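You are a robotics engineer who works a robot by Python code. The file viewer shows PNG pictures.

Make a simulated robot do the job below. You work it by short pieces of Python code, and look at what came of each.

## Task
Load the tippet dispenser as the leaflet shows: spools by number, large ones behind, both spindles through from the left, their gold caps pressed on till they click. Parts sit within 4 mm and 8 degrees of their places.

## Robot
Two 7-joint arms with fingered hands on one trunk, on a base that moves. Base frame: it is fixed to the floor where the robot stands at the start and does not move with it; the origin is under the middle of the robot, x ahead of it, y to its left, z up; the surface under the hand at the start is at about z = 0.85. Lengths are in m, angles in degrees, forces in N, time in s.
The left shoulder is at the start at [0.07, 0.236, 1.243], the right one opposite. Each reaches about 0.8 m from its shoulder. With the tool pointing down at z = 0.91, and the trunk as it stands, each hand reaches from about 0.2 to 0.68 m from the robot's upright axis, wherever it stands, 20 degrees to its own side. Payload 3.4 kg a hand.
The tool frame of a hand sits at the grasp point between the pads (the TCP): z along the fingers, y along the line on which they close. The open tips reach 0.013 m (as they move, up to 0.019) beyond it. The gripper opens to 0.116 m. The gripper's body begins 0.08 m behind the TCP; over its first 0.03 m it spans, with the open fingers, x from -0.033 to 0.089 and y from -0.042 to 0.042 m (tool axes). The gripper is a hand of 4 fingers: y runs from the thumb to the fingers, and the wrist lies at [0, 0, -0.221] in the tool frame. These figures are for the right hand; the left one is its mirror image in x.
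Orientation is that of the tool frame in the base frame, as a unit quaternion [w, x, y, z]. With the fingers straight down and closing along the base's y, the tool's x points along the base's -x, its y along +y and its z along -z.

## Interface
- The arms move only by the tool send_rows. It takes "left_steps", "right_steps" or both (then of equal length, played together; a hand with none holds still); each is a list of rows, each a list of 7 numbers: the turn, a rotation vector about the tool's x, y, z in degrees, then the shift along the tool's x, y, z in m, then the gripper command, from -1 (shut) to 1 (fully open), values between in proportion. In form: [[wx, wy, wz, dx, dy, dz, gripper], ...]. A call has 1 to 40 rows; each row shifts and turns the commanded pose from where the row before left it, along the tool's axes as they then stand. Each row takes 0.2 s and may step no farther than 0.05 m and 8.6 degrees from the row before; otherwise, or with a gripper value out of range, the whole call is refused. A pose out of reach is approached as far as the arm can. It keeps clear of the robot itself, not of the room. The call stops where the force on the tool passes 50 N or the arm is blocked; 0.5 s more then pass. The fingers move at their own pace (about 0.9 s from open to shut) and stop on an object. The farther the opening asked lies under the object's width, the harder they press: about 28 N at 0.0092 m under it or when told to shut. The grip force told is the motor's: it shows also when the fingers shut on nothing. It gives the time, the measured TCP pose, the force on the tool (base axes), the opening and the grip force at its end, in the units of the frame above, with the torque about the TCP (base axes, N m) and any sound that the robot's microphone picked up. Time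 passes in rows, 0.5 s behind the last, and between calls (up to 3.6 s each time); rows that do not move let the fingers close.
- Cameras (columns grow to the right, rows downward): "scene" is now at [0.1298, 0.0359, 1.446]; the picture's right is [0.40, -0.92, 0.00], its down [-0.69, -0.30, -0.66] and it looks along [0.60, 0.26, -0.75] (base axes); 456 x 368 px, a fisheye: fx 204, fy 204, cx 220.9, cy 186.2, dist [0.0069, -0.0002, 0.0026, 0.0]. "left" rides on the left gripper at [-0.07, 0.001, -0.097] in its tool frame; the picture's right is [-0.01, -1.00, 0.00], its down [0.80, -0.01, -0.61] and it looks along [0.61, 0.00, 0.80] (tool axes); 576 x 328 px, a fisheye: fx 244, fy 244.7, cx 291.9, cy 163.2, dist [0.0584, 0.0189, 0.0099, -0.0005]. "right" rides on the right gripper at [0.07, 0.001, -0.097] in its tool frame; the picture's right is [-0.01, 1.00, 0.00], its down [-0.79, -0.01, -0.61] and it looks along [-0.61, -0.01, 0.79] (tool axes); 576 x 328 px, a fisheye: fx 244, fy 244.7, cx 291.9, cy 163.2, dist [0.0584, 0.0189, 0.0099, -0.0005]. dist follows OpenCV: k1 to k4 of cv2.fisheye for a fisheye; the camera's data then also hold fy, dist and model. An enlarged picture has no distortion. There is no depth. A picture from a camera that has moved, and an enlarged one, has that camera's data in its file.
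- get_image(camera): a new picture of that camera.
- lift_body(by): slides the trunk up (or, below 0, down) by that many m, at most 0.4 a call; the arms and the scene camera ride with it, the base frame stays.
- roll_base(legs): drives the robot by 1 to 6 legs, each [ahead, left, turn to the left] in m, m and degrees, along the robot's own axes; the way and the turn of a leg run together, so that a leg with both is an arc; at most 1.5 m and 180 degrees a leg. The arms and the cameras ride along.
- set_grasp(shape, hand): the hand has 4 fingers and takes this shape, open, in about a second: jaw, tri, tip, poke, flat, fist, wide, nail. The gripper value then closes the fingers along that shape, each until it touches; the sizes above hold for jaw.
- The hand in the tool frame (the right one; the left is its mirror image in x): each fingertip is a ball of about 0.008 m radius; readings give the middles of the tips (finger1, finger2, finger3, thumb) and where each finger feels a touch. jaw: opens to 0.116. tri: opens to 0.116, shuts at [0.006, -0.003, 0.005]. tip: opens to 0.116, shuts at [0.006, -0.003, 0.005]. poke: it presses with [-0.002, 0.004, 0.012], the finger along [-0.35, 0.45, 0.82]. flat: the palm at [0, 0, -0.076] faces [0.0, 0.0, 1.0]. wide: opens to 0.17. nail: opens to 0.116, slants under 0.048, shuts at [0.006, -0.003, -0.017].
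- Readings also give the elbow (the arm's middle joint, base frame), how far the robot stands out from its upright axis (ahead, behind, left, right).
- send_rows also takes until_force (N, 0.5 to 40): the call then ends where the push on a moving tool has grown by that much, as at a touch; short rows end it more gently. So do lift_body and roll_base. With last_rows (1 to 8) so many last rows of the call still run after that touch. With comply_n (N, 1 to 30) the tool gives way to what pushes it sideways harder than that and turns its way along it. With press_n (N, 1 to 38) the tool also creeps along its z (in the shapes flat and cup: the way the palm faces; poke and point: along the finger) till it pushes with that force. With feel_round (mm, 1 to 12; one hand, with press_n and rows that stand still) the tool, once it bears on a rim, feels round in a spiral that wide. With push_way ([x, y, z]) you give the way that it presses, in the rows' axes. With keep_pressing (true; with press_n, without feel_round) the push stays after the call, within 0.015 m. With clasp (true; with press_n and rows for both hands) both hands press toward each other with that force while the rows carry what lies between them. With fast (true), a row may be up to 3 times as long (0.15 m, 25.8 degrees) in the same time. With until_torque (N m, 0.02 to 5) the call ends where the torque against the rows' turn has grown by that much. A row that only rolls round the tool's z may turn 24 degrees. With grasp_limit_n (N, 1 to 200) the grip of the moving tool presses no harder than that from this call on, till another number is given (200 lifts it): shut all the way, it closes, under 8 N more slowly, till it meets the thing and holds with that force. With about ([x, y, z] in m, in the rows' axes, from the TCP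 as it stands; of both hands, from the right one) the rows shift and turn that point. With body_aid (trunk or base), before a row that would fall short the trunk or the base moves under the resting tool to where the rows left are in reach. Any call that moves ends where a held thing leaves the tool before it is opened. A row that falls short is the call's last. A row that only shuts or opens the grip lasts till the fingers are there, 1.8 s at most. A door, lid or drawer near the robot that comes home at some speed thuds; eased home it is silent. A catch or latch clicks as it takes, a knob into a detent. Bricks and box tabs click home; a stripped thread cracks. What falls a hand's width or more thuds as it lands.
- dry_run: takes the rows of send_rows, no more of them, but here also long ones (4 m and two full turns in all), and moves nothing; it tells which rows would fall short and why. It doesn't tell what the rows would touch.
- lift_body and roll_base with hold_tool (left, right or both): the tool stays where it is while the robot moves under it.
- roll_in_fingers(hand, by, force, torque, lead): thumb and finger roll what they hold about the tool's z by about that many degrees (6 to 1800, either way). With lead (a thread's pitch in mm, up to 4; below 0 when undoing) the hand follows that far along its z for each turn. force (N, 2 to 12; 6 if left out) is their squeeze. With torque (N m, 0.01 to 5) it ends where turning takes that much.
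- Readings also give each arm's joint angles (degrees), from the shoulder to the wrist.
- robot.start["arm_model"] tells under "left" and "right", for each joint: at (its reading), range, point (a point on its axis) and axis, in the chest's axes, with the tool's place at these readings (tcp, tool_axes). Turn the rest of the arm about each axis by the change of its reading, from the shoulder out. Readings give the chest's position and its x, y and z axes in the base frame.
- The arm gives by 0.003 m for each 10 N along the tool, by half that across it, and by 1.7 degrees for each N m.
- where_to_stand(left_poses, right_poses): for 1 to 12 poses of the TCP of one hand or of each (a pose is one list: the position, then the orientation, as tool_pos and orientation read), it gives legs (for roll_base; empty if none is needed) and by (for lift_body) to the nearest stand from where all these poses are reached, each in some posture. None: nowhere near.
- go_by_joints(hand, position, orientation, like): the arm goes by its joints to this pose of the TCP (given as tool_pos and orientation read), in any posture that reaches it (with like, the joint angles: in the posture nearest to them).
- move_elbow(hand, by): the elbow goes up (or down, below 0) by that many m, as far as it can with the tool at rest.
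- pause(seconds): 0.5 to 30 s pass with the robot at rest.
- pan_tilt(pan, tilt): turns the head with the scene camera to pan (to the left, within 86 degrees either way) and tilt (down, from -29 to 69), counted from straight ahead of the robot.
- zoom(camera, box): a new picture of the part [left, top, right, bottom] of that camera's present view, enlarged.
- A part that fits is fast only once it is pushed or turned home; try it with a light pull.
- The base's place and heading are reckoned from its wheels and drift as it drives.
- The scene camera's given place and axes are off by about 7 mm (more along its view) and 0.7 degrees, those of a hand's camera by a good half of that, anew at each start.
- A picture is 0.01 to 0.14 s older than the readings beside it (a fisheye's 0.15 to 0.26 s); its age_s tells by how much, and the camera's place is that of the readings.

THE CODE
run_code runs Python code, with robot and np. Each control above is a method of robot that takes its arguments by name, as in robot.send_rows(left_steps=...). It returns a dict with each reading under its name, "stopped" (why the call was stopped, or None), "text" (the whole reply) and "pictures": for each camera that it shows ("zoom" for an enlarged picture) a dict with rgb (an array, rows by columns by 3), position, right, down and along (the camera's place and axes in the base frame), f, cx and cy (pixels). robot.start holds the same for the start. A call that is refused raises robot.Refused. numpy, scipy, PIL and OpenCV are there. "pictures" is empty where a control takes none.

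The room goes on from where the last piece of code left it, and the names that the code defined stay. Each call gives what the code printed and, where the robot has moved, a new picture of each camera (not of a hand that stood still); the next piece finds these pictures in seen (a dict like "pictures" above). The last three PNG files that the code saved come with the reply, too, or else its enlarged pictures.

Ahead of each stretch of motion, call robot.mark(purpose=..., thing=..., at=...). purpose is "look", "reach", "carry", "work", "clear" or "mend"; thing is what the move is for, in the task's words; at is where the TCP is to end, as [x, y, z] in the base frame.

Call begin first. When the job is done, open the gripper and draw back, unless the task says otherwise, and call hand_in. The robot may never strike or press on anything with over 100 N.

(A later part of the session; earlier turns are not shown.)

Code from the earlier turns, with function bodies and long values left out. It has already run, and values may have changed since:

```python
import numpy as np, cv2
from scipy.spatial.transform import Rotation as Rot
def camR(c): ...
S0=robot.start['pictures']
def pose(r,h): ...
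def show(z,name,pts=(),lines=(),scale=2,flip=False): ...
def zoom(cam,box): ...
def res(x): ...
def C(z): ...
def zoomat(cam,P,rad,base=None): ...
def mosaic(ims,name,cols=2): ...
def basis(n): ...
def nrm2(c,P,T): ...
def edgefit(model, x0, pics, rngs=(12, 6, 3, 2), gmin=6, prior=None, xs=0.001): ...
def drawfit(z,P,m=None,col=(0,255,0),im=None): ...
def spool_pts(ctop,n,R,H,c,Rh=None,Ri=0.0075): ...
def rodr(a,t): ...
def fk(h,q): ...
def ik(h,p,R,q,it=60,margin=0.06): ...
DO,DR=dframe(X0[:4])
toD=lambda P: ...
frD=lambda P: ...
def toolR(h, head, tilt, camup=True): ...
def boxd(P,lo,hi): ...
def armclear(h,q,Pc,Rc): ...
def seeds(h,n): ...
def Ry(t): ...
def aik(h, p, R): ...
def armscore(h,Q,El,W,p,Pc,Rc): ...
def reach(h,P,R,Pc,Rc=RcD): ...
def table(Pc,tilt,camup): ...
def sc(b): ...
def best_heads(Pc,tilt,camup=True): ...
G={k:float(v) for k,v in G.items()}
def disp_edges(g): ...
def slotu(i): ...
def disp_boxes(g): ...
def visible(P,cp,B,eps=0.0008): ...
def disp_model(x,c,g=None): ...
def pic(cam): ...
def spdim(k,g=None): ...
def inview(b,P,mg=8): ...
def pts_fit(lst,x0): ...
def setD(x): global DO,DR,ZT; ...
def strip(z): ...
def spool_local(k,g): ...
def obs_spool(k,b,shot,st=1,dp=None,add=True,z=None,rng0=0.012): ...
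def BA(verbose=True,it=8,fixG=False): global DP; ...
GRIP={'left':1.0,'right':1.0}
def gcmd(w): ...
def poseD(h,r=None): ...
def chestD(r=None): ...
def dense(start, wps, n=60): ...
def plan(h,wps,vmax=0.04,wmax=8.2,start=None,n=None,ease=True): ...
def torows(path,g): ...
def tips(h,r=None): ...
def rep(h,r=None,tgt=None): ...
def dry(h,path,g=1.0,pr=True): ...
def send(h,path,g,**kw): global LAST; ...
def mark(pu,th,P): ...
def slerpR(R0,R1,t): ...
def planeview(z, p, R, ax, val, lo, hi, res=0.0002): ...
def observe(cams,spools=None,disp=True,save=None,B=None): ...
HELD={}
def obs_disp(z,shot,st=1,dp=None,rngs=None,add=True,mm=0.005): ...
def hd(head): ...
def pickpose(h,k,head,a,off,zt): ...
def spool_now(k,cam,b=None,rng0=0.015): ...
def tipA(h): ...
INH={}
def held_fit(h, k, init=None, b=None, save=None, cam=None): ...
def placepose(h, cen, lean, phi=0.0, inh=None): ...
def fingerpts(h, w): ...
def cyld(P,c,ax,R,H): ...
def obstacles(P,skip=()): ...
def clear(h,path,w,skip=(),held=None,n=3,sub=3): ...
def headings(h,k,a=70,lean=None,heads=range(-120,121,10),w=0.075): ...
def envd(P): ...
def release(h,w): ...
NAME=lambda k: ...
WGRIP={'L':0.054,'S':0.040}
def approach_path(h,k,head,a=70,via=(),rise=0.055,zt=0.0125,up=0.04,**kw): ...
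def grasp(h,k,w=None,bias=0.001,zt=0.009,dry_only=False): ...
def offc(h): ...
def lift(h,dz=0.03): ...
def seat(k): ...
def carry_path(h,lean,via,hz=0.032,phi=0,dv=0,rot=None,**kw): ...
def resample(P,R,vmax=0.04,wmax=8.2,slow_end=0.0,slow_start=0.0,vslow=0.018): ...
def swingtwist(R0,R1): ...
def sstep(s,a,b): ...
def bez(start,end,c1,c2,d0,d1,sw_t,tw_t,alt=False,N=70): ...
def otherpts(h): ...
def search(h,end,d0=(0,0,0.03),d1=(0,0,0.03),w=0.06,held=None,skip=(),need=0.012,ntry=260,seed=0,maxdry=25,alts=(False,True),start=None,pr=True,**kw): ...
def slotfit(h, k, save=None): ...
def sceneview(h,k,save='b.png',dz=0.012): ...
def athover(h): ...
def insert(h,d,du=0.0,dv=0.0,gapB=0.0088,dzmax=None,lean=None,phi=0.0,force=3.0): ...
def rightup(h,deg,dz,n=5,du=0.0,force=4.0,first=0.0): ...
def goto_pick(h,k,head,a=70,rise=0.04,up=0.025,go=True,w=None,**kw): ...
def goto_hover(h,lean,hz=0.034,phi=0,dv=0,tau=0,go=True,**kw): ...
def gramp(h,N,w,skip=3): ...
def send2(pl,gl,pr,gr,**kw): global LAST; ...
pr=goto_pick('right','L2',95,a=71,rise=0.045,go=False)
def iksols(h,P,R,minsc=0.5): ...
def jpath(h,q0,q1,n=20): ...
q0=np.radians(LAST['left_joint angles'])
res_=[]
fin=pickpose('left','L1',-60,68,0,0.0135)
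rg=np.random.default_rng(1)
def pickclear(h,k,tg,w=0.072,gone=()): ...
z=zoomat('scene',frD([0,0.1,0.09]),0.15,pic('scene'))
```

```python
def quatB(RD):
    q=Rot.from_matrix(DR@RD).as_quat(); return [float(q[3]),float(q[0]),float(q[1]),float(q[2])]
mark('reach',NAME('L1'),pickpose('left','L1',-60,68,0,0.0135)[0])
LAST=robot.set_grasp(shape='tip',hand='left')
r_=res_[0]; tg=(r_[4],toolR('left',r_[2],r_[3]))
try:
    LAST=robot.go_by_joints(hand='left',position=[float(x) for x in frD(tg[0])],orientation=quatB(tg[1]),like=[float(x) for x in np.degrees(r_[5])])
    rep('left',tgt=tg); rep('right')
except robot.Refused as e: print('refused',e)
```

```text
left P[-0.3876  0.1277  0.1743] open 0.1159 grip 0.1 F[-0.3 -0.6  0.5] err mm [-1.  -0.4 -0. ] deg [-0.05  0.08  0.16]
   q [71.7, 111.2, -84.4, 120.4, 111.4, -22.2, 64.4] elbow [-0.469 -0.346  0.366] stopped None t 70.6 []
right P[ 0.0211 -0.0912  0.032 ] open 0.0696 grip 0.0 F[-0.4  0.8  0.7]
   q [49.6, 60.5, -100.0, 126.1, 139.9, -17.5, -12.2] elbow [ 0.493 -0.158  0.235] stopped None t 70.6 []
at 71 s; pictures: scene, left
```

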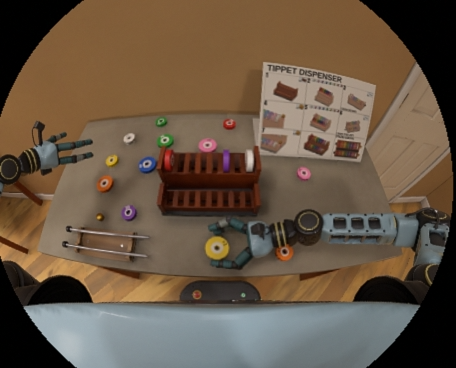

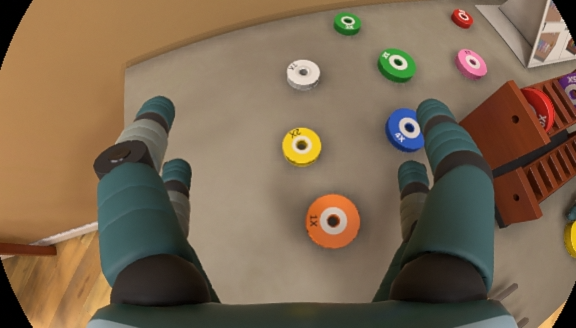

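```python
observe(['left'],disp=[([-0.12,0.08,0.06],0.08)],save='a.png'); observe(['scene']); observe(['right'],spools=['L2','S5'],disp=[([-0.06,0.03,0.04],0.07)]); BA()
path=goto_pick('left','L1',-60,a=69,rise=0.001,up=0.03)
```

```text
left D [ 0.1 -0.3 -0.5] 0.25 96 True
left L1 [0.2 0.4] dz 0.2 e 0.33 n 120 | left L4 [-0.1 -0.3] dz -0.2 e 0.21 n 113 | left S2 [ 0.6 -0.1] dz -0.7 e 0.30 n 122 | left S7 [ 0.7 -1.1] dz -1.7 e 0.42 n 117 | 
scene D [-0.1  0.1  0.2] 0.20 200 True
scene L1 [-0.1 -0. ] dz 1.1 e 0.22 n 135 | scene L2 [0.1 0.2] dz 1.1 e 0.24 n 122 | scene L3 [-0.2  0.3] dz 1.2 e 0.24 n 128 | scene L4 [-0.2  0.1] dz 1.0 e 0.22 n 133 | scene L6 [-0.1  0.3] dz -1.1 e 0.19 n 119 | scene S0 [-0.2  0.5] dz 0.7 e 0.18 n 132 | scene S1 [0.1 0.3] dz 3.0 e 0.23 n 117 | scene S2 [-0.2  0.1] dz -2.2 e 0.24 n 131 | scene S3 [-0.3  0.3] dz 1.4 e 0.20 n 136 | scene S5 [0.  0.1] dz 2.9 e 0.26 n 132 | scene S6 [0.1 0.5] dz -4.3 e 0.26 n 133 | scene S7 [-0.2  0.1] dz -3.4 e 0.21 n 122 | 
right D [ 0.1 -0.8 -0.2] 0.18 69 True
right L2 [-0.2  0.1] dz -0.2 e 0.22 n 121 | 
scene [ -3.8  -0.6  13.9 -16.6   3.8  -6.9] +- [0.3 0.3 0.4 0.6 0.7 0.7]
right [ 0.2 -3.   2.9 -2.2  1.1  2.2] +- [0.2 0.2 0.3 0.5 0.6 0.6]
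left [ 0.8  1.5  6.2  1.8 -6.2 -0.3] +- [0.5 0.4 0.4 1.1 0.9 0.9]
DP [0.4702 0.3518 0.8497 0.1976] +- [0.2 0.2 0.3 0.5]
{'L': 131.5, 'tw': 11.7, 'Wb': 157.5, 'f0': 3.3, 'f1': 66.9, 'hf': 67.6, 'r0': 78.1, 'r1': 155.7, 'hr': 117.3, 'vf': 35.2, 'zf': 49.8, 'vr': 117.0, 'zr': 99.6, 'tr1': 152.5, 'ztr': 90.5, 'p': 29.9, 'd': 13.6, 'zdf': 40.4, 'zdr': 90.3, 'Rhole': 4.6, 'RL': 29.5, 'RS': 22.6, 'HS': 13.8, 'RhL': 15.0, 'RhS': 11.5, 'Ri': 7.4}
worst [(0.39, 'D', 'r4'), (0.42, 'D', 'l10'), (0.49, 'D', 'r7'), (0.6, 'D', 'r9')] median 0.21316071788158963
shots {'r1': (1.2, 0.9), 'r12': (0.3, 1.1), 'r2': (0.4, 0.3), 'r4': (0.8, 0.9), 'r5': (0.8, 1.7), 'r6': (0.6, 0.8), 'r7': (0.3, 1.2), 'r8': (0.7, 0.3), 'r9': (1.1, 3.1), 's0': (0.6, 0.6), 's1': (0.2, 1.6), 's11': (0.1, 0.6), 's2': (0.2, 0.8), 's3': (0.3, 0.7)}
no path; 252 cands; ends clear 0.135 0.025, wrist dist 0.341 0.483
   (False, 'left hand would fall short: row 7, 8, 9 (row 7: joint 3, 5 at its end (1 is at the shoulder); short by 0.027 m and 5.0 degrees; another posture of the arm reaches the last pose; with body_ai')
   (False, 'left hand would fall short: row 7, 8, 9 (row 7: joint 3, 5 at its end (1 is at the shoulder); short by 0.027 m and 5.0 degrees; another posture of the arm reaches the last pose; with body_ai')
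   (False, 'left hand would fall short: row 6, 7, 8, 9 (row 6: joint 3, 5 at its end (1 is at the shoulder); short by 0.011 m and 2.0 degrees; another posture of the arm reaches the last pose; with body')
   (False, 'left hand would fall short: row 7, 8, 9 (row 7: joint 3, 5 at its end (1 is at the shoulder); short by 0.027 m and 5.0 degrees; another posture of the arm reaches the last pose; with body_ai')
   (False, 'left hand would fall short: row 7, 8, 9 (row 7: joint 3, 5 at its end (1 is at the shoulder); short by 0.027 m and 4.0 degrees; another posture of the arm reaches the last pose; with body_ai')
at 71 s; pictures: scene, a.png
```

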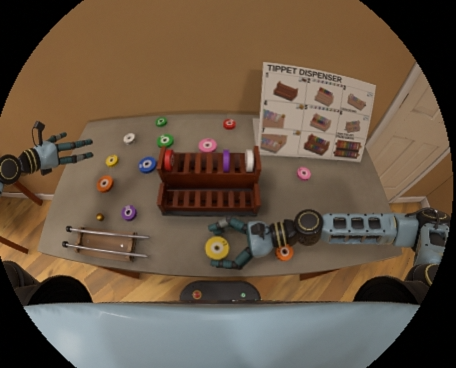

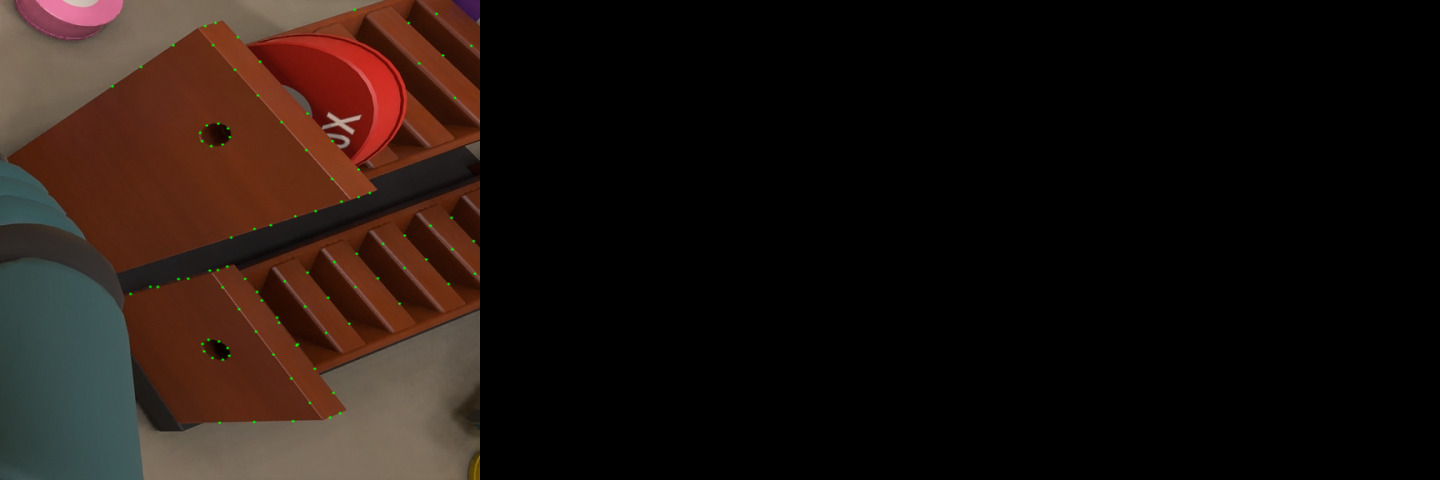

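```python
for head,a in [(-50,68),(-45,66),(-40,64),(-30,62),(-55,62),(-70,66),(-80,68)]:
    tg=pickpose('left','L1',head,a,0,0.0135); p,R=poseD('left')
    path=plan('left',[(tg[0]+[0,0,0.04],tg[1]),tg]); print(head,a,pickclear('left','L1',tg),end=' '); dry('left',path)
```

```text
-50 68 (30, 'capL') dry left 7 rows: left hand would fall short: row 6, 7 (row 6: joint 3, 5 at its end (1 is at the shoulder); short by 0.029 m and 1.0 degrees; another posture of the arm reaches the last pose; with body_aid the robot looks for a place from which the rows are in reach)
-45 66 (28, 'capL') dry left 6 rows: left hand would fall short: row 5, 6 (row 5: joint 3, 5 at its end (1 is at the shoulder); short by 0.011 m and 0.0 degrees; another posture of the arm reaches the last pose; with body_aid the robot looks for a place from which the rows are in reach)
-40 64 (27, 'capL') dry left 5 rows: left hand would fall short: row 5 (row 5: joint 3, 5 at its end (1 is at the shoulder); short by 0.013 m and 0.0 degrees; another posture of the arm reaches the last pose; with body_aid the robot looks for a place from which the rows are in reach)
-30 62 (28, 'capL') dry left 5 rows: every row is in reach
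-55 62 (33, 'S2') dry left 7 rows: left hand would fall short: row 6, 7 (row 6: joint 3, 5 at its end (1 is at the shoulder); short by 0.01 m and 0.0 degrees; another posture of the arm reaches the last pose; with body_aid the robot looks for a place from which the rows are in reach)
-70 66 (25, 'S2') dry left 9 rows: left hand would fall short: row 7, 8, 9 (row 7: joint 5 at its end (1 is at the shoulder); short by 0.022 m and 7.0 degrees; another posture of the arm reaches the last pose; with body_aid the robot looks for a place from which the rows are in reach)
-80 68 (22, 'S2') dry left 10 rows: left hand would fall short: row 7, 8, 9, 10 (row 7: joint 3, 5 at its end (1 is at the shoulder); short by 0.013 m and 5.0 degrees; another posture of the arm reaches the last pose; with body_aid the robot looks for a place from which the rows are in reach)
at 71 s; pictures: scene
```

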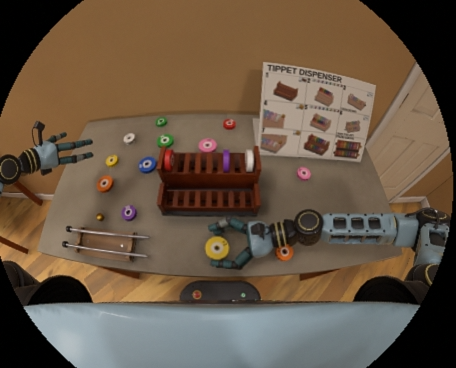

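```python
q0=np.radians(LAST['left_joint angles']); tg=pickpose('left','L1',-55,68,0,0.085)
Q,El=iksols('left',*tg,0.9); m=(Q[:,5]<0)&(Q[:,4]>0.9)&(Q[:,1]<1.45); Q=Q[m]; El=El[m]
for j in range(0,len(Q),2):
    jp=jpath('left',q0,Q[j]); P=np.array([p for p,_ in jp]); print(j,np.degrees(Q[j]).round(0),El[j].round(2),'len %.2f'%np.linalg.norm(np.diff(P,axis=0),axis=1).sum(),P.min(0).round(2),P.max(0).round(2),clear('left',jp,0.116,n=1))
```

```text
0 [ -3.  30.  37.  94.  95. -93.  19.] [-0.35 -0.26  0.11] len 0.40 [-0.39  0.1   0.11] [-0.22  0.19  0.22] [(71.4, 'S2', 'row 19', 'pt 30')]
2 [ -7.  35.  34.  94. 100. -88.  18.] [-0.37 -0.28  0.13] len 0.37 [-0.39  0.1   0.11] [-0.22  0.19  0.21] [(71.5, 'S2', 'row 19', 'pt 30')]
4 [-11.  40.  32.  94. 106. -82.  17.] [-0.39 -0.29  0.14] len 0.34 [-0.39  0.1   0.11] [-0.23  0.18  0.19] [(71.5, 'S2', 'row 19', 'pt 30')]
6 [-15.  45.  29.  94. 112. -77.  15.] [-0.4  -0.3   0.16] len 0.32 [-0.39  0.1   0.11] [-0.23  0.18  0.18] [(71.6, 'S2', 'row 19', 'pt 30')]
8 [-20.  51.  27.  94. 119. -72.  13.] [-0.42 -0.31  0.18] len 0.30 [-0.39  0.1   0.11] [-0.24  0.17  0.18] [(71.6, 'S2', 'row 19', 'pt 30')]
10 [-24.  56.  26.  94. 126. -67.   9.] [-0.43 -0.31  0.2 ] len 0.27 [-0.39  0.1   0.11] [-0.25  0.17  0.18] [(71.1, 'S2', 'row 19', 'pt 30')]
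12 [-30.  62.  25.  94. 133. -63.   6.] [-0.45 -0.31  0.23] len 0.25 [-0.39  0.1   0.11] [-0.26  0.16  0.18] [(69.9, 'S2', 'row 19', 'pt 30')]
14 [-36.  67.  26.  94. 141. -59.   1.] [-0.46 -0.31  0.25] len 0.23 [-0.39  0.1   0.11] [-0.27  0.15  0.18] [(67.9, 'S2', 'row 18', 'pt 30')]
16 [ -1.  28.  39.  94.  92. -96.  19.] [-0.34 -0.26  0.11] len 0.41 [-0.39  0.1   0.11] [-0.21  0.19  0.23] [(71.4, 'S2', 'row 19', 'pt 30')]
at 71 s; pictures: none, as the robot has not moved
```

```python
def fake_inh(h,a):
    R=toolR(h,0,a); n=R.T@[0,0,1.]; return tipA(h)-0.002*n,n
for head,a in [(-30,62),(-33,63),(-25,64),(-35,60)]:
    tg=pickpose('left','L1',head,a,0,0.008); pa=plan('left',[(tg[0]+[0,0,0.04],tg[1]),tg])
    end=placepose('left',seat('L1')+[0,0,0.03],+1,inh=fake_inh('left',a))
    P,R=bez(tg,end,(0.08,np.array([0,0.02,0.03])),(0.05,np.array([0,0.02,0.03])),np.array([0,0,0.03]),np.array([0,0,0.02]),(0,1),(0,1))
    pb=resample(P,R); print(head,a,pickclear('left','L1',tg),reach('left',*tg,*chestD())[0],end=' '); dry('left',pa+pb[1:])
```

```text
-30 62 (26, 'capL') 0.6735260523908017 dry left 22 rows: left hand would fall short: row 6 (row 6: joint 3, 5 at its end (1 is at the shoulder); short by 0.005 m and 0.0 degrees; another posture of the arm reaches the last pose; with body_aid the robot looks for a place from which the rows are in reach)
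-33 63 (26, 'capL') 0.6519059152986104 dry left 22 rows: left hand would fall short: row 6 (row 6: joint 3, 5 at its end (1 is at the shoulder); short by 0.009 m and 0.0 degrees; another posture of the arm reaches the last pose; with body_aid the robot looks for a place from which the rows are in reach)
-25 64 (23, 'rest') 0.38256420491774856 dry left 22 rows: left hand would fall short: row 6, 12, 13, 14, 15, 16, 17, 18, 19, 20, 21 (row 6: joint 3, 5 at its end (1 is at the shoulder); short by 0.013 m and 0.0 degrees; another posture of the arm reaches the last pose; with body_aid the robot looks for a place from which the rows are in reach)
-35 60 (27, 'capL') 0.9878804398925699 dry left 22 rows: every row is in reach
at 71 s; pictures: scene
```

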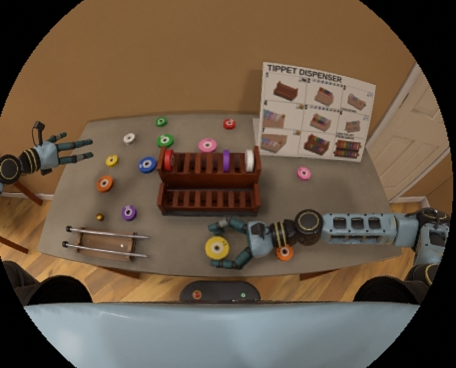

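```python
tg=pickpose('left','L1',-35,60,0,0.014); pa=plan('left',[(tg[0]+[0,0,0.04],tg[1]),tg],vmax=0.03)
print(clear('left',pa,0.08))
if dry('left',pa):
    mark('reach',NAME('L1'),tg[0]); N=len(pa)-1; send('left',pa,np.interp(np.arange(N),[-1,N-3],[1,gcmd(0.072)])); print(tips('left'))
    grasp('left','L1',dry_only=True)
    z=zoomat('scene',frD(tips('left')[[1,2]].mean(0)),0.07,pic('scene')); show(C(z),'a.png',[frD(t) for t in tips('left')])
    z=zoom('left',[190,90,400,260]); z['cam']='left'; show(C(z),'b.png',[frD(t) for t in tips('left')])
```

```text
[(6.3, 'table', 'row 7', 'pt 20'), (10.5, 'L1', 'row 7', 'pt 20'), (29.0, 'capL', 'row 7', 'pt 26')]
dry left 7 rows: every row is in reach
left P[-0.3464  0.1029  0.0329] open 0.0717 grip 0.0 F[-0.1 -0.4  0. ] err mm [-0.7  0.1  0.3] deg [ 0.32 -0.01  0.17]
   q [112.3, 104.5, -145.2, 106.9, 157.2, -21.9, -7.0] elbow [-0.47  -0.316  0.301] stopped None t 72.6 []
[[-0.3756  0.1397  0.0473]
 [-0.3859  0.1242  0.014 ]
 [-0.314   0.0728  0.0135]
 [-0.3025  0.0891  0.0466]]
seen [-0.3494  0.0985  0.0138] map [-0.3491  0.098   0.014 ] dz -0.8 e 0.27 n 123
shift mm [ 1.   1.2 -5.3]
at 73 s; pictures: scene, left, a.png, b.png
```

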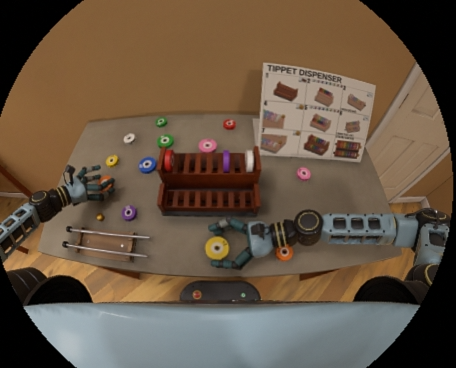

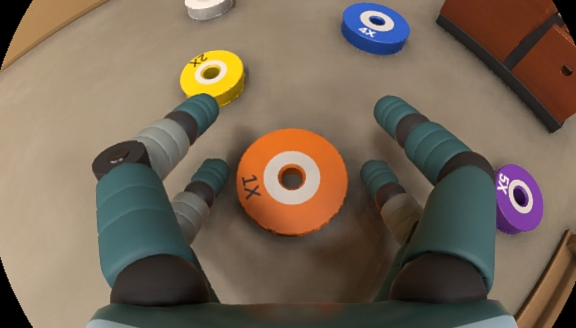

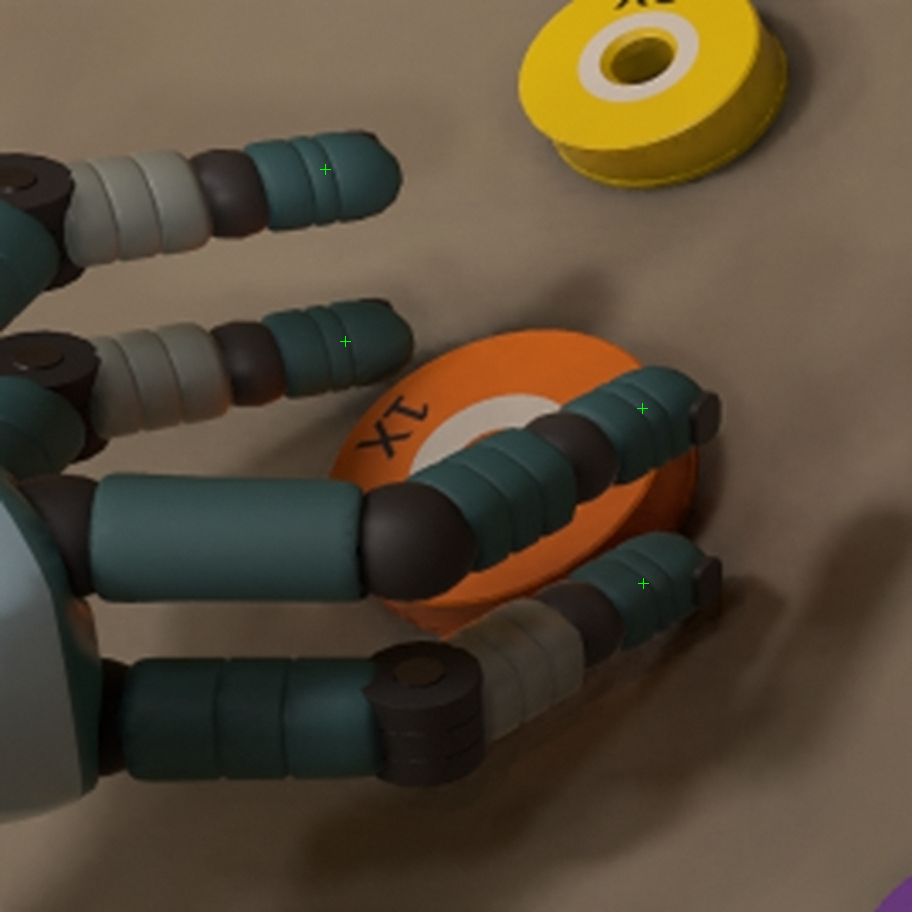

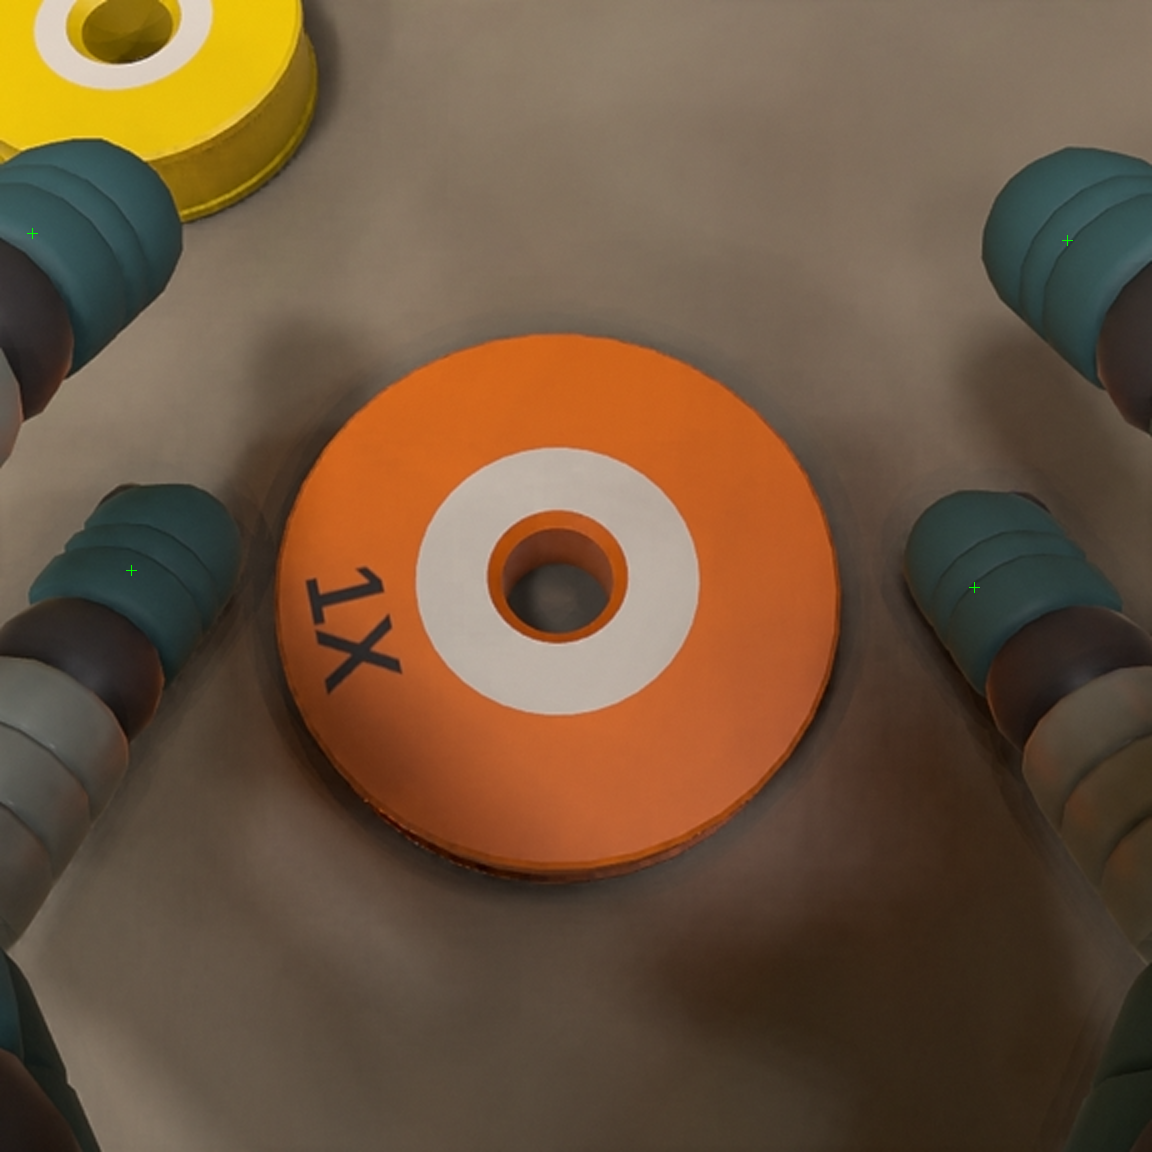

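```python
ims=[]
for h in ('left','right'):
    p,R=pose(LAST,h); z=zoom(h,[150,80,440,260]); z['cam']=h
    for x in (tipA(h)[0],-tipA(h)[0]):
        im=planeview(z,p,R,0,x,(-0.06,-0.03),(0.06,0.025),res=0.00015); ims.append(im)
    print(h,LAST[h+'_fingertips'])
mosaic(ims,'a.png',2)
```

```text
left [[-0.0191, 0.045, 0.0047], [0.019, 0.0445, 0.0051], [0.0198, -0.0439, 0.0042], [-0.0189, -0.0439, 0.0051]]
right [[0.0188, 0.0428, 0.0035], [-0.0193, 0.0419, 0.0053], [-0.0187, -0.0428, 0.0046], [0.019, -0.0429, 0.0049]]
at 73 s; pictures: a.png
```

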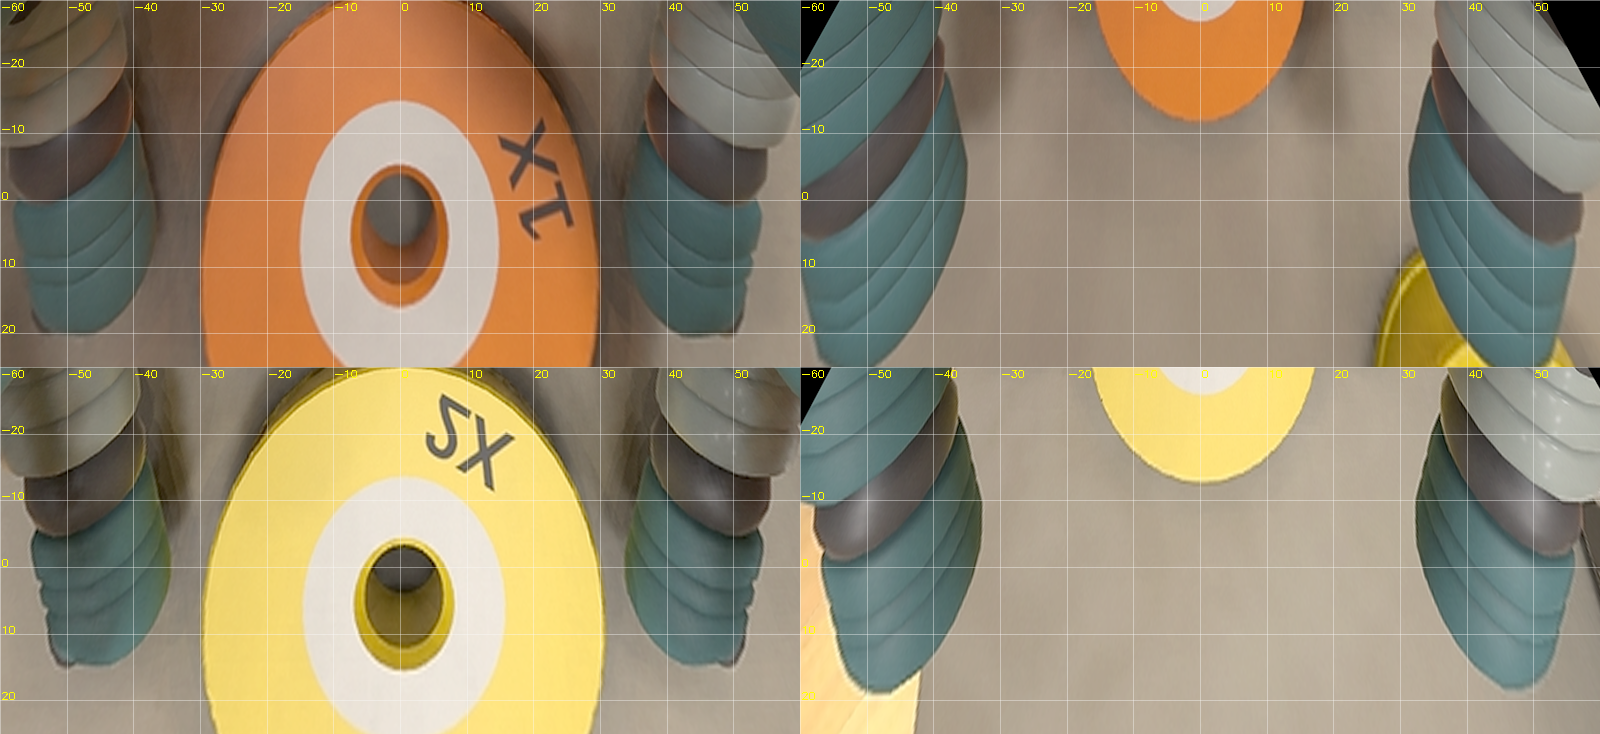

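```python
def camintool(h,r,b):
    p,R=pose(r,h); return (b['position']-p)@R,R.T@camR(b)
for h in ('left','right'):
    for r_,b in [(robot.start,S0[h]),(LAST,pic(h)),(LAST,pic(h))]:
        t,M=camintool(h,r_,b); print(h,(t*1000).round(1),M.T.round(4).tolist(),b['position'])
g=robot.get_image(camera='left'); print([k for k in g])
print(LAST['text'])
```

```text
left [-69.1   1.  -97. ] [[-0.01, -1.0, 0.0001], [0.7957, -0.008, -0.6056], [0.6056, -0.006, 0.7957]] [0.3999 0.343  1.1874]
left [-68.8   0.7 -96.1] [[-0.0087, -1.0, -0.0009], [0.7936, -0.0063, -0.6084], [0.6084, -0.006, 0.7936]] [0.4579 0.7317 0.99  ]
left [-68.8   0.7 -96.1] [[-0.0087, -1.0, -0.0009], [0.7936, -0.0063, -0.6084], [0.6084, -0.006, 0.7936]] [0.4579 0.7317 0.99  ]
right [ 69.1  -1.5 -99.1] [[-0.0079, 1.0, -0.0016], [-0.7953, -0.0072, -0.6062], [-0.6061, -0.0035, 0.7953]] [0.402  0.0541 1.2599]
right [ 68.7   0.3 -99.4] [[-0.011, 1.0, -0.0015], [-0.7949, -0.0097, -0.6066], [-0.6066, -0.0055, 0.7949]] [0.4056 0.2444 0.9786]
right [ 68.7   0.3 -99.4] [[-0.011, 1.0, -0.0015], [-0.7949, -0.0097, -0.6066], [-0.6066, -0.0055, 0.7949]] [0.4056 0.2444 0.9786]
['stopped', 'text', 'taken', 'pictures']
clock: 72.6
left_tool_pos: [0.503, 0.7117, 0.8826]
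left_orientation: [0.492, 0.177, 0.847, -0.101]
left_force: [-0.4, 0.0, 0.0]
left_torque: [-0.01, -0.01, 0.0]
left_opening: 0.0717
left_grip_force: 0.0
left_shape: tip
left_fingertips: [[-0.0191, 0.045, 0.0047], [0.019, 0.0445, 0.0051], [0.0198, -0.0439, 0.0042], [-0.0189, -0.0439, 0.0051]]
left_joint angles: [112.3, 104.5, -145.2, 106.9, 157.2, -21.9, -7.0]
left_elbow: [0.0675, 0.7508, 1.1508]
right_tool_pos: [0.3853, 0.3132, 0.8814]
right_orientation: [-0.465, 0.484, 0.654, 0.349]
right_force: [0.3, -1.0, 0.3]
right_torque: [0.02, -0.03, 0.01]
right_opening: 0.0696
right_grip_force: 0.0
right_shape: tip
right_fingertips: [[0.0188, 0.0428, 0.0035], [-0.0193, 0.0419, 0.0053], [-0.0187, -0.0428, 0.0046], [0.019, -0.0429, 0.0049]]
right_joint angles: [49.2, 60.4, -99.7, 125.9, 140.0, -17.6, -12.6]
right_elbow: [0.4121, -0.1626, 1.0844]
left joints allow a turn about the tool's z of: [170.0, -180.0]
trunk travel left (down, up): [-0.7, 0.24]
robot x, y, heading: [0.1383, 0.2486, 11.1]
stands out: [0.498, 0.263, 0.57, 0.523]
chest position: [0.1397, 0.2521, 1.193]
chest axes: [[0.9801, 0.1985, -0.0014], [-0.1985, 0.9801, -0.0008], [0.0012, 0.0011, 1.0]]
head pan, tilt: [0.1, 58.1]
at 73 s; pictures: none, as the robot has not moved
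```

```python
_pose_read=pose
CIT={}
for h in ('left','right'):
    b=pic(h); t,M=camintool(h,LAST,C(b)); t0,M0=camintool(h,robot.start,C(dict(S0[h],cam=h)))
    print(h,t,t0)
    if h=='right': t=t+np.array([0,0.0007,0])
    else: t=t-np.array([-0.00255,-0.0017,0.0025])
    CIT[h]=(t,M)
print(CIT['left'][0],CIT['right'][0])
_PC={}
def pose(r,h):
    if r is not LAST: return _pose_read(r,h)
    key=(id(r),r['clock'])
    if _PC.get(h,(None,))[0]!=key: _PC[h]=(key,pic(h))
    c=C(_PC[h][1]); t,M=CIT[h]; R=camR(c)@M.T
    U,_,Vt=np.linalg.svd(R); R=U@Vt
    return c['position']-R@t,R
ims=[]
for h in ('left','right'):
    p,R=pose(LAST,h); z=zoom(h,[150,80,440,260]); z['cam']=h; print(h,p,_pose_read(LAST,h)[0])
    for x in (tipA(h)[0],-tipA(h)[0]): ims.append(planeview(z,p,R,0,x,(-0.06,-0.03),(0.06,0.025),res=0.00015))
mosaic(ims,'a.png',2)
print(tips('left')); grasp('left','L1',bias=-0.0005,dry_only=True)
```

```text
left [-0.0638 -0.0002 -0.0921] [-0.0641  0.0001 -0.093 ]
right [ 0.0694  0.0005 -0.0953] [ 0.0697 -0.0013 -0.095 ]
[-0.0613  0.0015 -0.0946] [ 0.0694  0.0012 -0.0953]
left [0.5055 0.7088 0.8836] [0.503  0.7117 0.8826]
right [0.3846 0.313  0.8814] [0.3853 0.3132 0.8814]
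[[-0.3722  0.1415  0.0482]
 [-0.3825  0.1261  0.015 ]
 [-0.3106  0.0746  0.0144]
 [-0.2991  0.091   0.0476]]
seen [-0.3494  0.0985  0.0138] map [-0.3491  0.098   0.014 ] dz -0.8 e 0.27 n 123
shift mm [-3.2 -1.9 -6.3]
at 73 s; pictures: a.png
```

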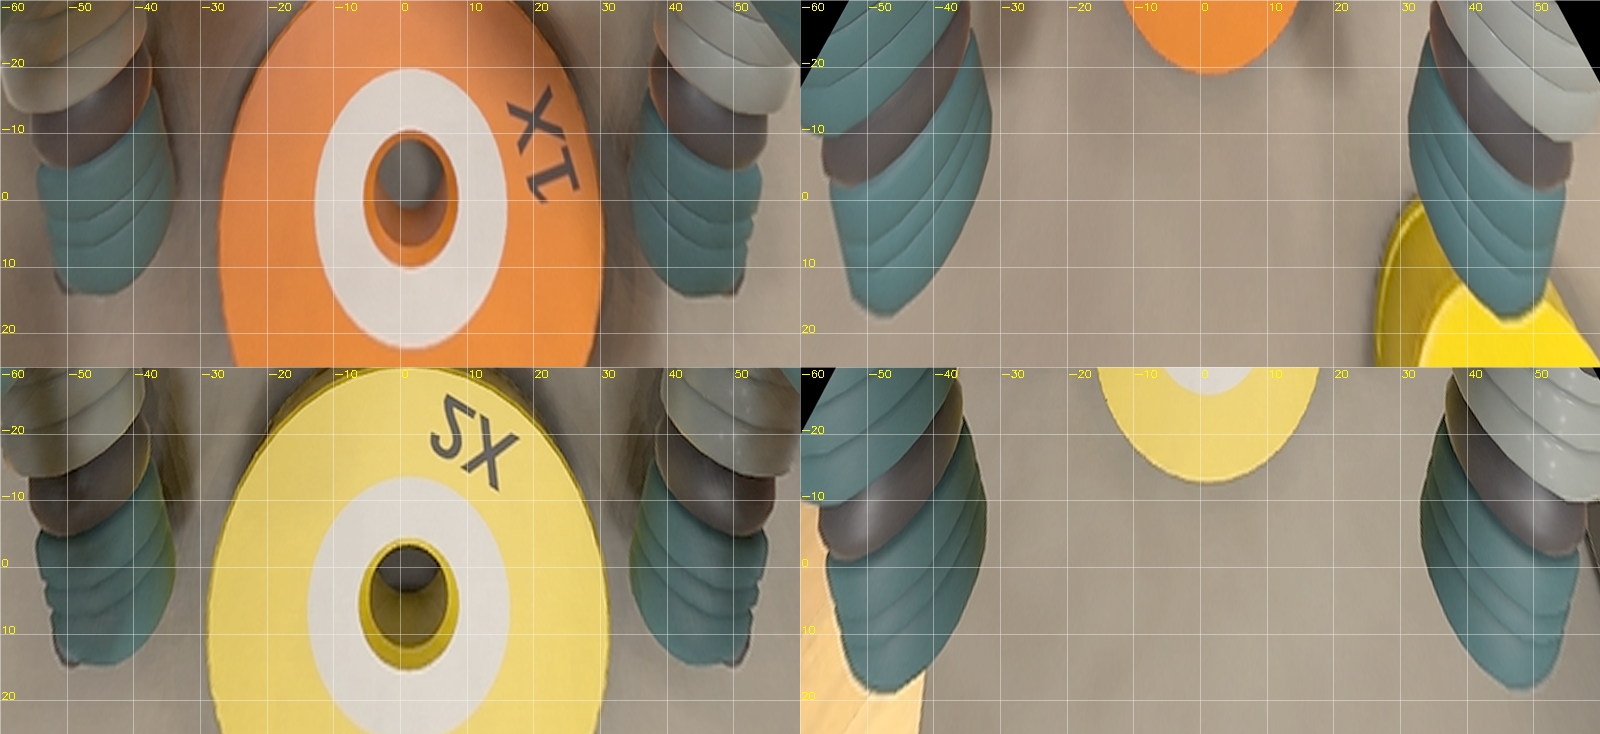

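```python
t,M=CIT['left']; CIT['left']=(t+np.array([-0.00255,-0.0017,0.0025])-np.array([-0.0013,-0.0015,0.0033]),M)
if grasp('left','L1',bias=-0.0005,zt=0.0092): lift('left',0.025)
```

```text
seen [-0.3494  0.0985  0.0138] map [-0.3491  0.098   0.014 ] dz -0.8 e 0.26 n 123
shift mm [-3.1 -2.1 -4.6]
left P[-0.3455  0.1039  0.0292] open 0.0547 grip 0.1 F[-0.6 -0.1 -0.1] err mm [0.7 1.1 1.5] deg [-0.02  0.01 -0.02]
   q [113.4, 104.6, -146.7, 106.1, 158.0, -22.3, -8.3] elbow [-0.469 -0.318  0.299] stopped None t 74.5 [('left_touch', [None, [0.0193, 0.0297, 0.0051], [0.0192, -0.0286, 0.0053], None])]
held L1 c [21.6 -0.6  4.9] n [-0.874  0.    -0.487] a 60.9 side 0.0 e 0.18 n 119
touch ok True [[-0.0192, 0.0354, 0.0038], [0.0186, 0.036, 0.0046], [0.0191, -0.0354, 0.0043], [-0.0195, -0.0344, 0.0039]]
centre past the tips by -0.9 mm; tips off mid-plane 2.6 mm
left P[-0.3455  0.1021  0.0535] open 0.0546 grip 0.1 F[-0.5  1.   0.1] err mm [ 0.1 -1.7 -0.7] deg [-0.1   0.06 -0.45]
   q [105.0, 105.9, -134.9, 109.3, 151.4, -23.6, 0.3] elbow [-0.47  -0.323  0.309] stopped None t 75.6 [('left_touch', [None, [0.019, 0.0294, 0.0045], [0.0188, -0.0295, 0.0052], None])]
held L1 c [22.4 -0.3  6.2] n [-0.86  0.   -0.51] a 59.3 side 0.0 e 0.39 n 119
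centre past the tips by -0.3 mm; tips off mid-plane 3.9 mm
at 76 s; pictures: scene, left, 435_zoom.png, 439_zoom.png, 443_zoom.png
```

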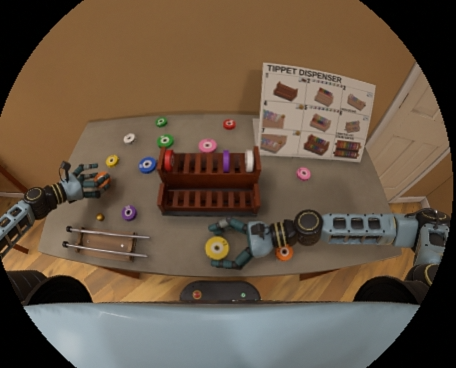

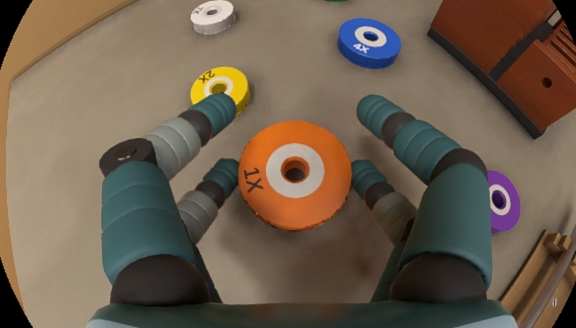

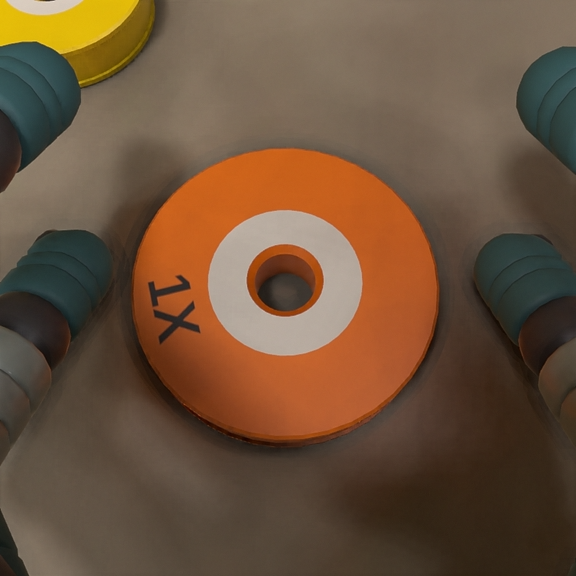

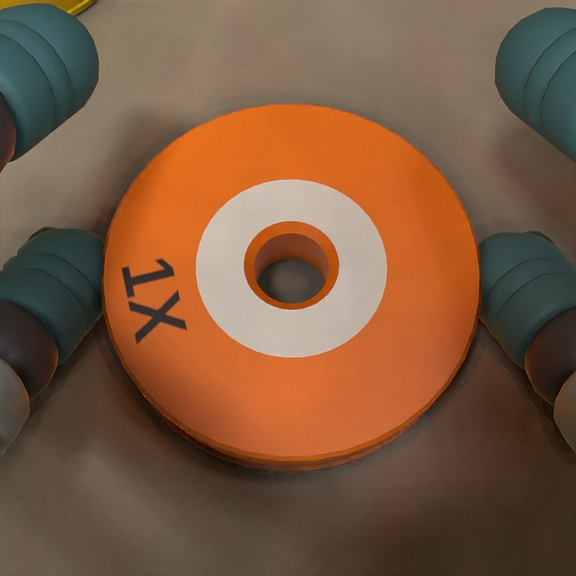

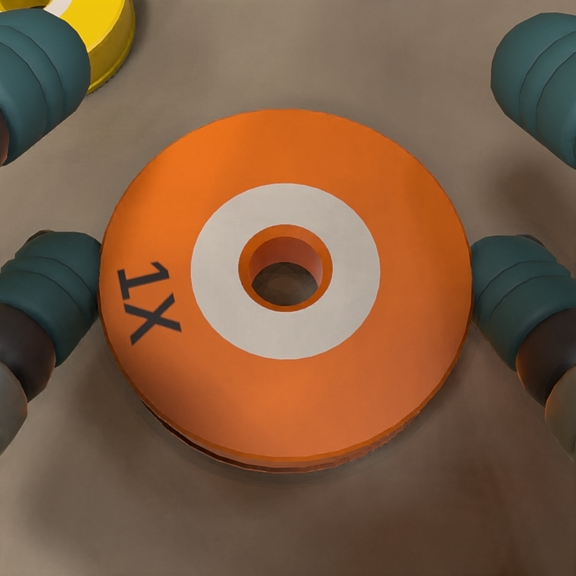

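```python
def tiltpose(h,bottom,lean,tau,phi=0.0,inh=None):
    # pose that puts the lowest rim point (mid-plane) at 'bottom', the spool's top leaning away from the wrist side by tau
    k=HELD[h]; c,n=inh or INH[h]; _,R=placepose(h,(0,0,0),lean,phi,inh)
    Rt=Rot.from_rotvec([0,np.radians(-lean*tau),0]).as_matrix(); R=Rt@R
    cen=np.array(bottom)+Rt@np.array([0,0,spdim(k)[0]])
    return cen-R@c,R
def ttop(k): return G['ztr'] if k[0]=='L' else G['ztf']
def goto_hover(h,lean,tau=0,phi=0,dv=0,gap=0.011,go=True,**kw):
    k=HELD[h]; s=seat(k); end=tiltpose(h,[s[0],s[1]+dv,ttop(k)+gap],lean,tau,phi)
    path=search(h,end,d0=(0,0,0.004),d1=(0,0,0.018),w=WGRIP[k[0]],held=k,vmax=0.04,wmax=8,slow_end=0.03,**kw)
    if path and go:
        mark('carry',NAME(k),end[0]+[0,0,-0.028]); send(h,path,GRIP[h]); return athover(h)
    return path
def spoolstate(h,d=np.zeros(3)):
    k=HELD[h]; p,R=poseD(h); c,n=INH[h]; cen=p+R@c; nn=R@n; dn=np.array([0,0,-1.])+nn*nn[2]; dn/=np.linalg.norm(dn); bot=cen+dn*spdim(k)[0]
    s=seat(k)+d; print('bottom: du %.1f dv %.1f above trough %.1f | centre over seat %.1f du %.1f | tilt %.1f yaw %.1f | hand tilt %.1f'%((bot[0]-s[0])*1e3,(bot[1]-s[1])*1e3,(bot[2]-ttop(k)-d[2])*1e3,(cen[2]-s[2])*1e3,(cen[0]-s[0])*1e3,np.degrees(np.arcsin(nn[2])),np.degrees(np.arcsin(nn[1])),np.degrees(np.arcsin(-R[0,2]))*np.sign(nn[0])))
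    return bot-[s[0],s[1],ttop(k)+d[2]],cen-s
def enter(h,d,tau,depth=0.0035,du=0.0,dv=0.0,phi=0.0,force=3.0):
    k=HELD[h]; p,R=poseD(h); lean=np.sign((R@INH[h][1])[0]); s=seat(k)+d; st=np.sin(np.radians(tau))
    b0,_=spoolstate(h,d); u=s[0]+du+lean*0.5*(0.014*st+depth*0.6)*st; zb=ttop(k)+d[2]-depth-0.007*st
    z1=ttop(k)+d[2]+max(b0[2]-0.004,0.003+0.007*st)
    n_=int(np.ceil((z1-zb)/0.004)); path=[(p,R)]+[tiltpose(h,[u,s[1]+dv,z1+(zb-z1)*i/n_],lean,tau,phi) for i in range(0,n_+1)]
    print('clear',clear(h,path[-1:],WGRIP[k[0]],n=2))
    send(h,path,GRIP[h],until_force=force); INH[h]=held_fit(h,k); offc(h); o=spoolstate(h,d); sceneview(h,k); return o
def sink(h,d,hand,above,du=0.0,dv=0.0,phi=0.0,n=5,force=4.0):
    # pivot about the pinch to the given hand tilt while the slot keeps the spool upright
    k=HELD[h]; p,R=poseD(h); c,nn=INH[h]; lean=np.sign((R@nn)[0]); A=np.array(LAST[h+'_fingertips'])[[1,2]].mean(0); Aw=p+R@A
    dn=np.array([0,0,1.])-nn*nn[2]; dn/=np.linalg.norm(dn); offn=(A-c)@nn; offd=(c-A)@dn
    A1=seat(k)+d+[lean*offn+du,dv,above+offd]
    t0=np.degrees(np.arcsin(-R[0,2]))*lean; ax=R[:,1]*np.sign(R[1,1]); n=max(n,int(np.ceil(abs(t0-hand)/5)))
    path=[(p,R)]
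    for i in range(1,n+1):
        f=i/n; Ri=Rot.from_rotvec(ax*np.radians(-lean*(t0-hand)*f)).as_matrix()@R; path.append((Aw+(A1-Aw)*f-Ri@A,Ri))
    print('clear',clear(h,path,WGRIP[k[0]],n=2,sub=1))
    send(h,path,GRIP[h],until_force=force); p,R=poseD(h)
    nW=np.array([lean,0,0.06]); nW/=np.linalg.norm(nW); n2=R.T@nW; dn2=np.array([0,0,1.])-n2*n2[2]; dn2/=np.linalg.norm(dn2)
    INH[h]=held_fit(h,k,init=(A-offn*n2+offd*dn2,n2)); o=spoolstate(h,d); sceneview(h,k); return o
INH['left']=held_fit('left','L1'); offc('left')
dS=goto_hover('left',+1,tau=12)
```

```text
held L1 c [22.3 -0.4  6. ] n [-0.864  0.001 -0.503] a 59.8 side 0.1 e 0.39 n 115
centre past the tips by -0.4 mm; tips off mid-plane 3.8 mm
path ok: 15 rows, 0.38 m (direct 0.30), alt False, 99 cands, 0 dry fails [(9.9, 'disp', 'row 15', 'pt 71'), (11.7, 'L0', 'row 15', 'pt 68'), (30.3, 'table', 'row 1', 'pt 68')]
left P[-0.058   0.1164  0.1254] open 0.0543 grip 0.1 F[-0.4 -0.6  0.2] err mm [-0.1 -0.9 -3.7] deg [-0.35 -0.33  0.16]
   q [96.0, 20.0, -97.3, 91.6, 89.8, -101.7, 70.6] elbow [-0.269 -0.011  0.364] stopped None t 80.0 [('left_touch', [None, [0.0187, 0.029, 0.0044], [0.0191, -0.0288, 0.004], None])]
held L1 c [21.5 -0.7  5. ] n [-0.866  0.004 -0.499] a 60.0 side 0.2 e 0.20 n 123
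centre past the tips by -0.9 mm; tips off mid-plane 2.4 mm
spool-seat mm [-5.2 -1.3 27.6] n [0.978 0.007 0.209]
slot offset by hand cam mm [-0.3 -1.7 -1.4] rot deg [0.2  0.22 0.03] e 0.27 n 59
at 80 s; pictures: scene, left, a.png, b.png
```

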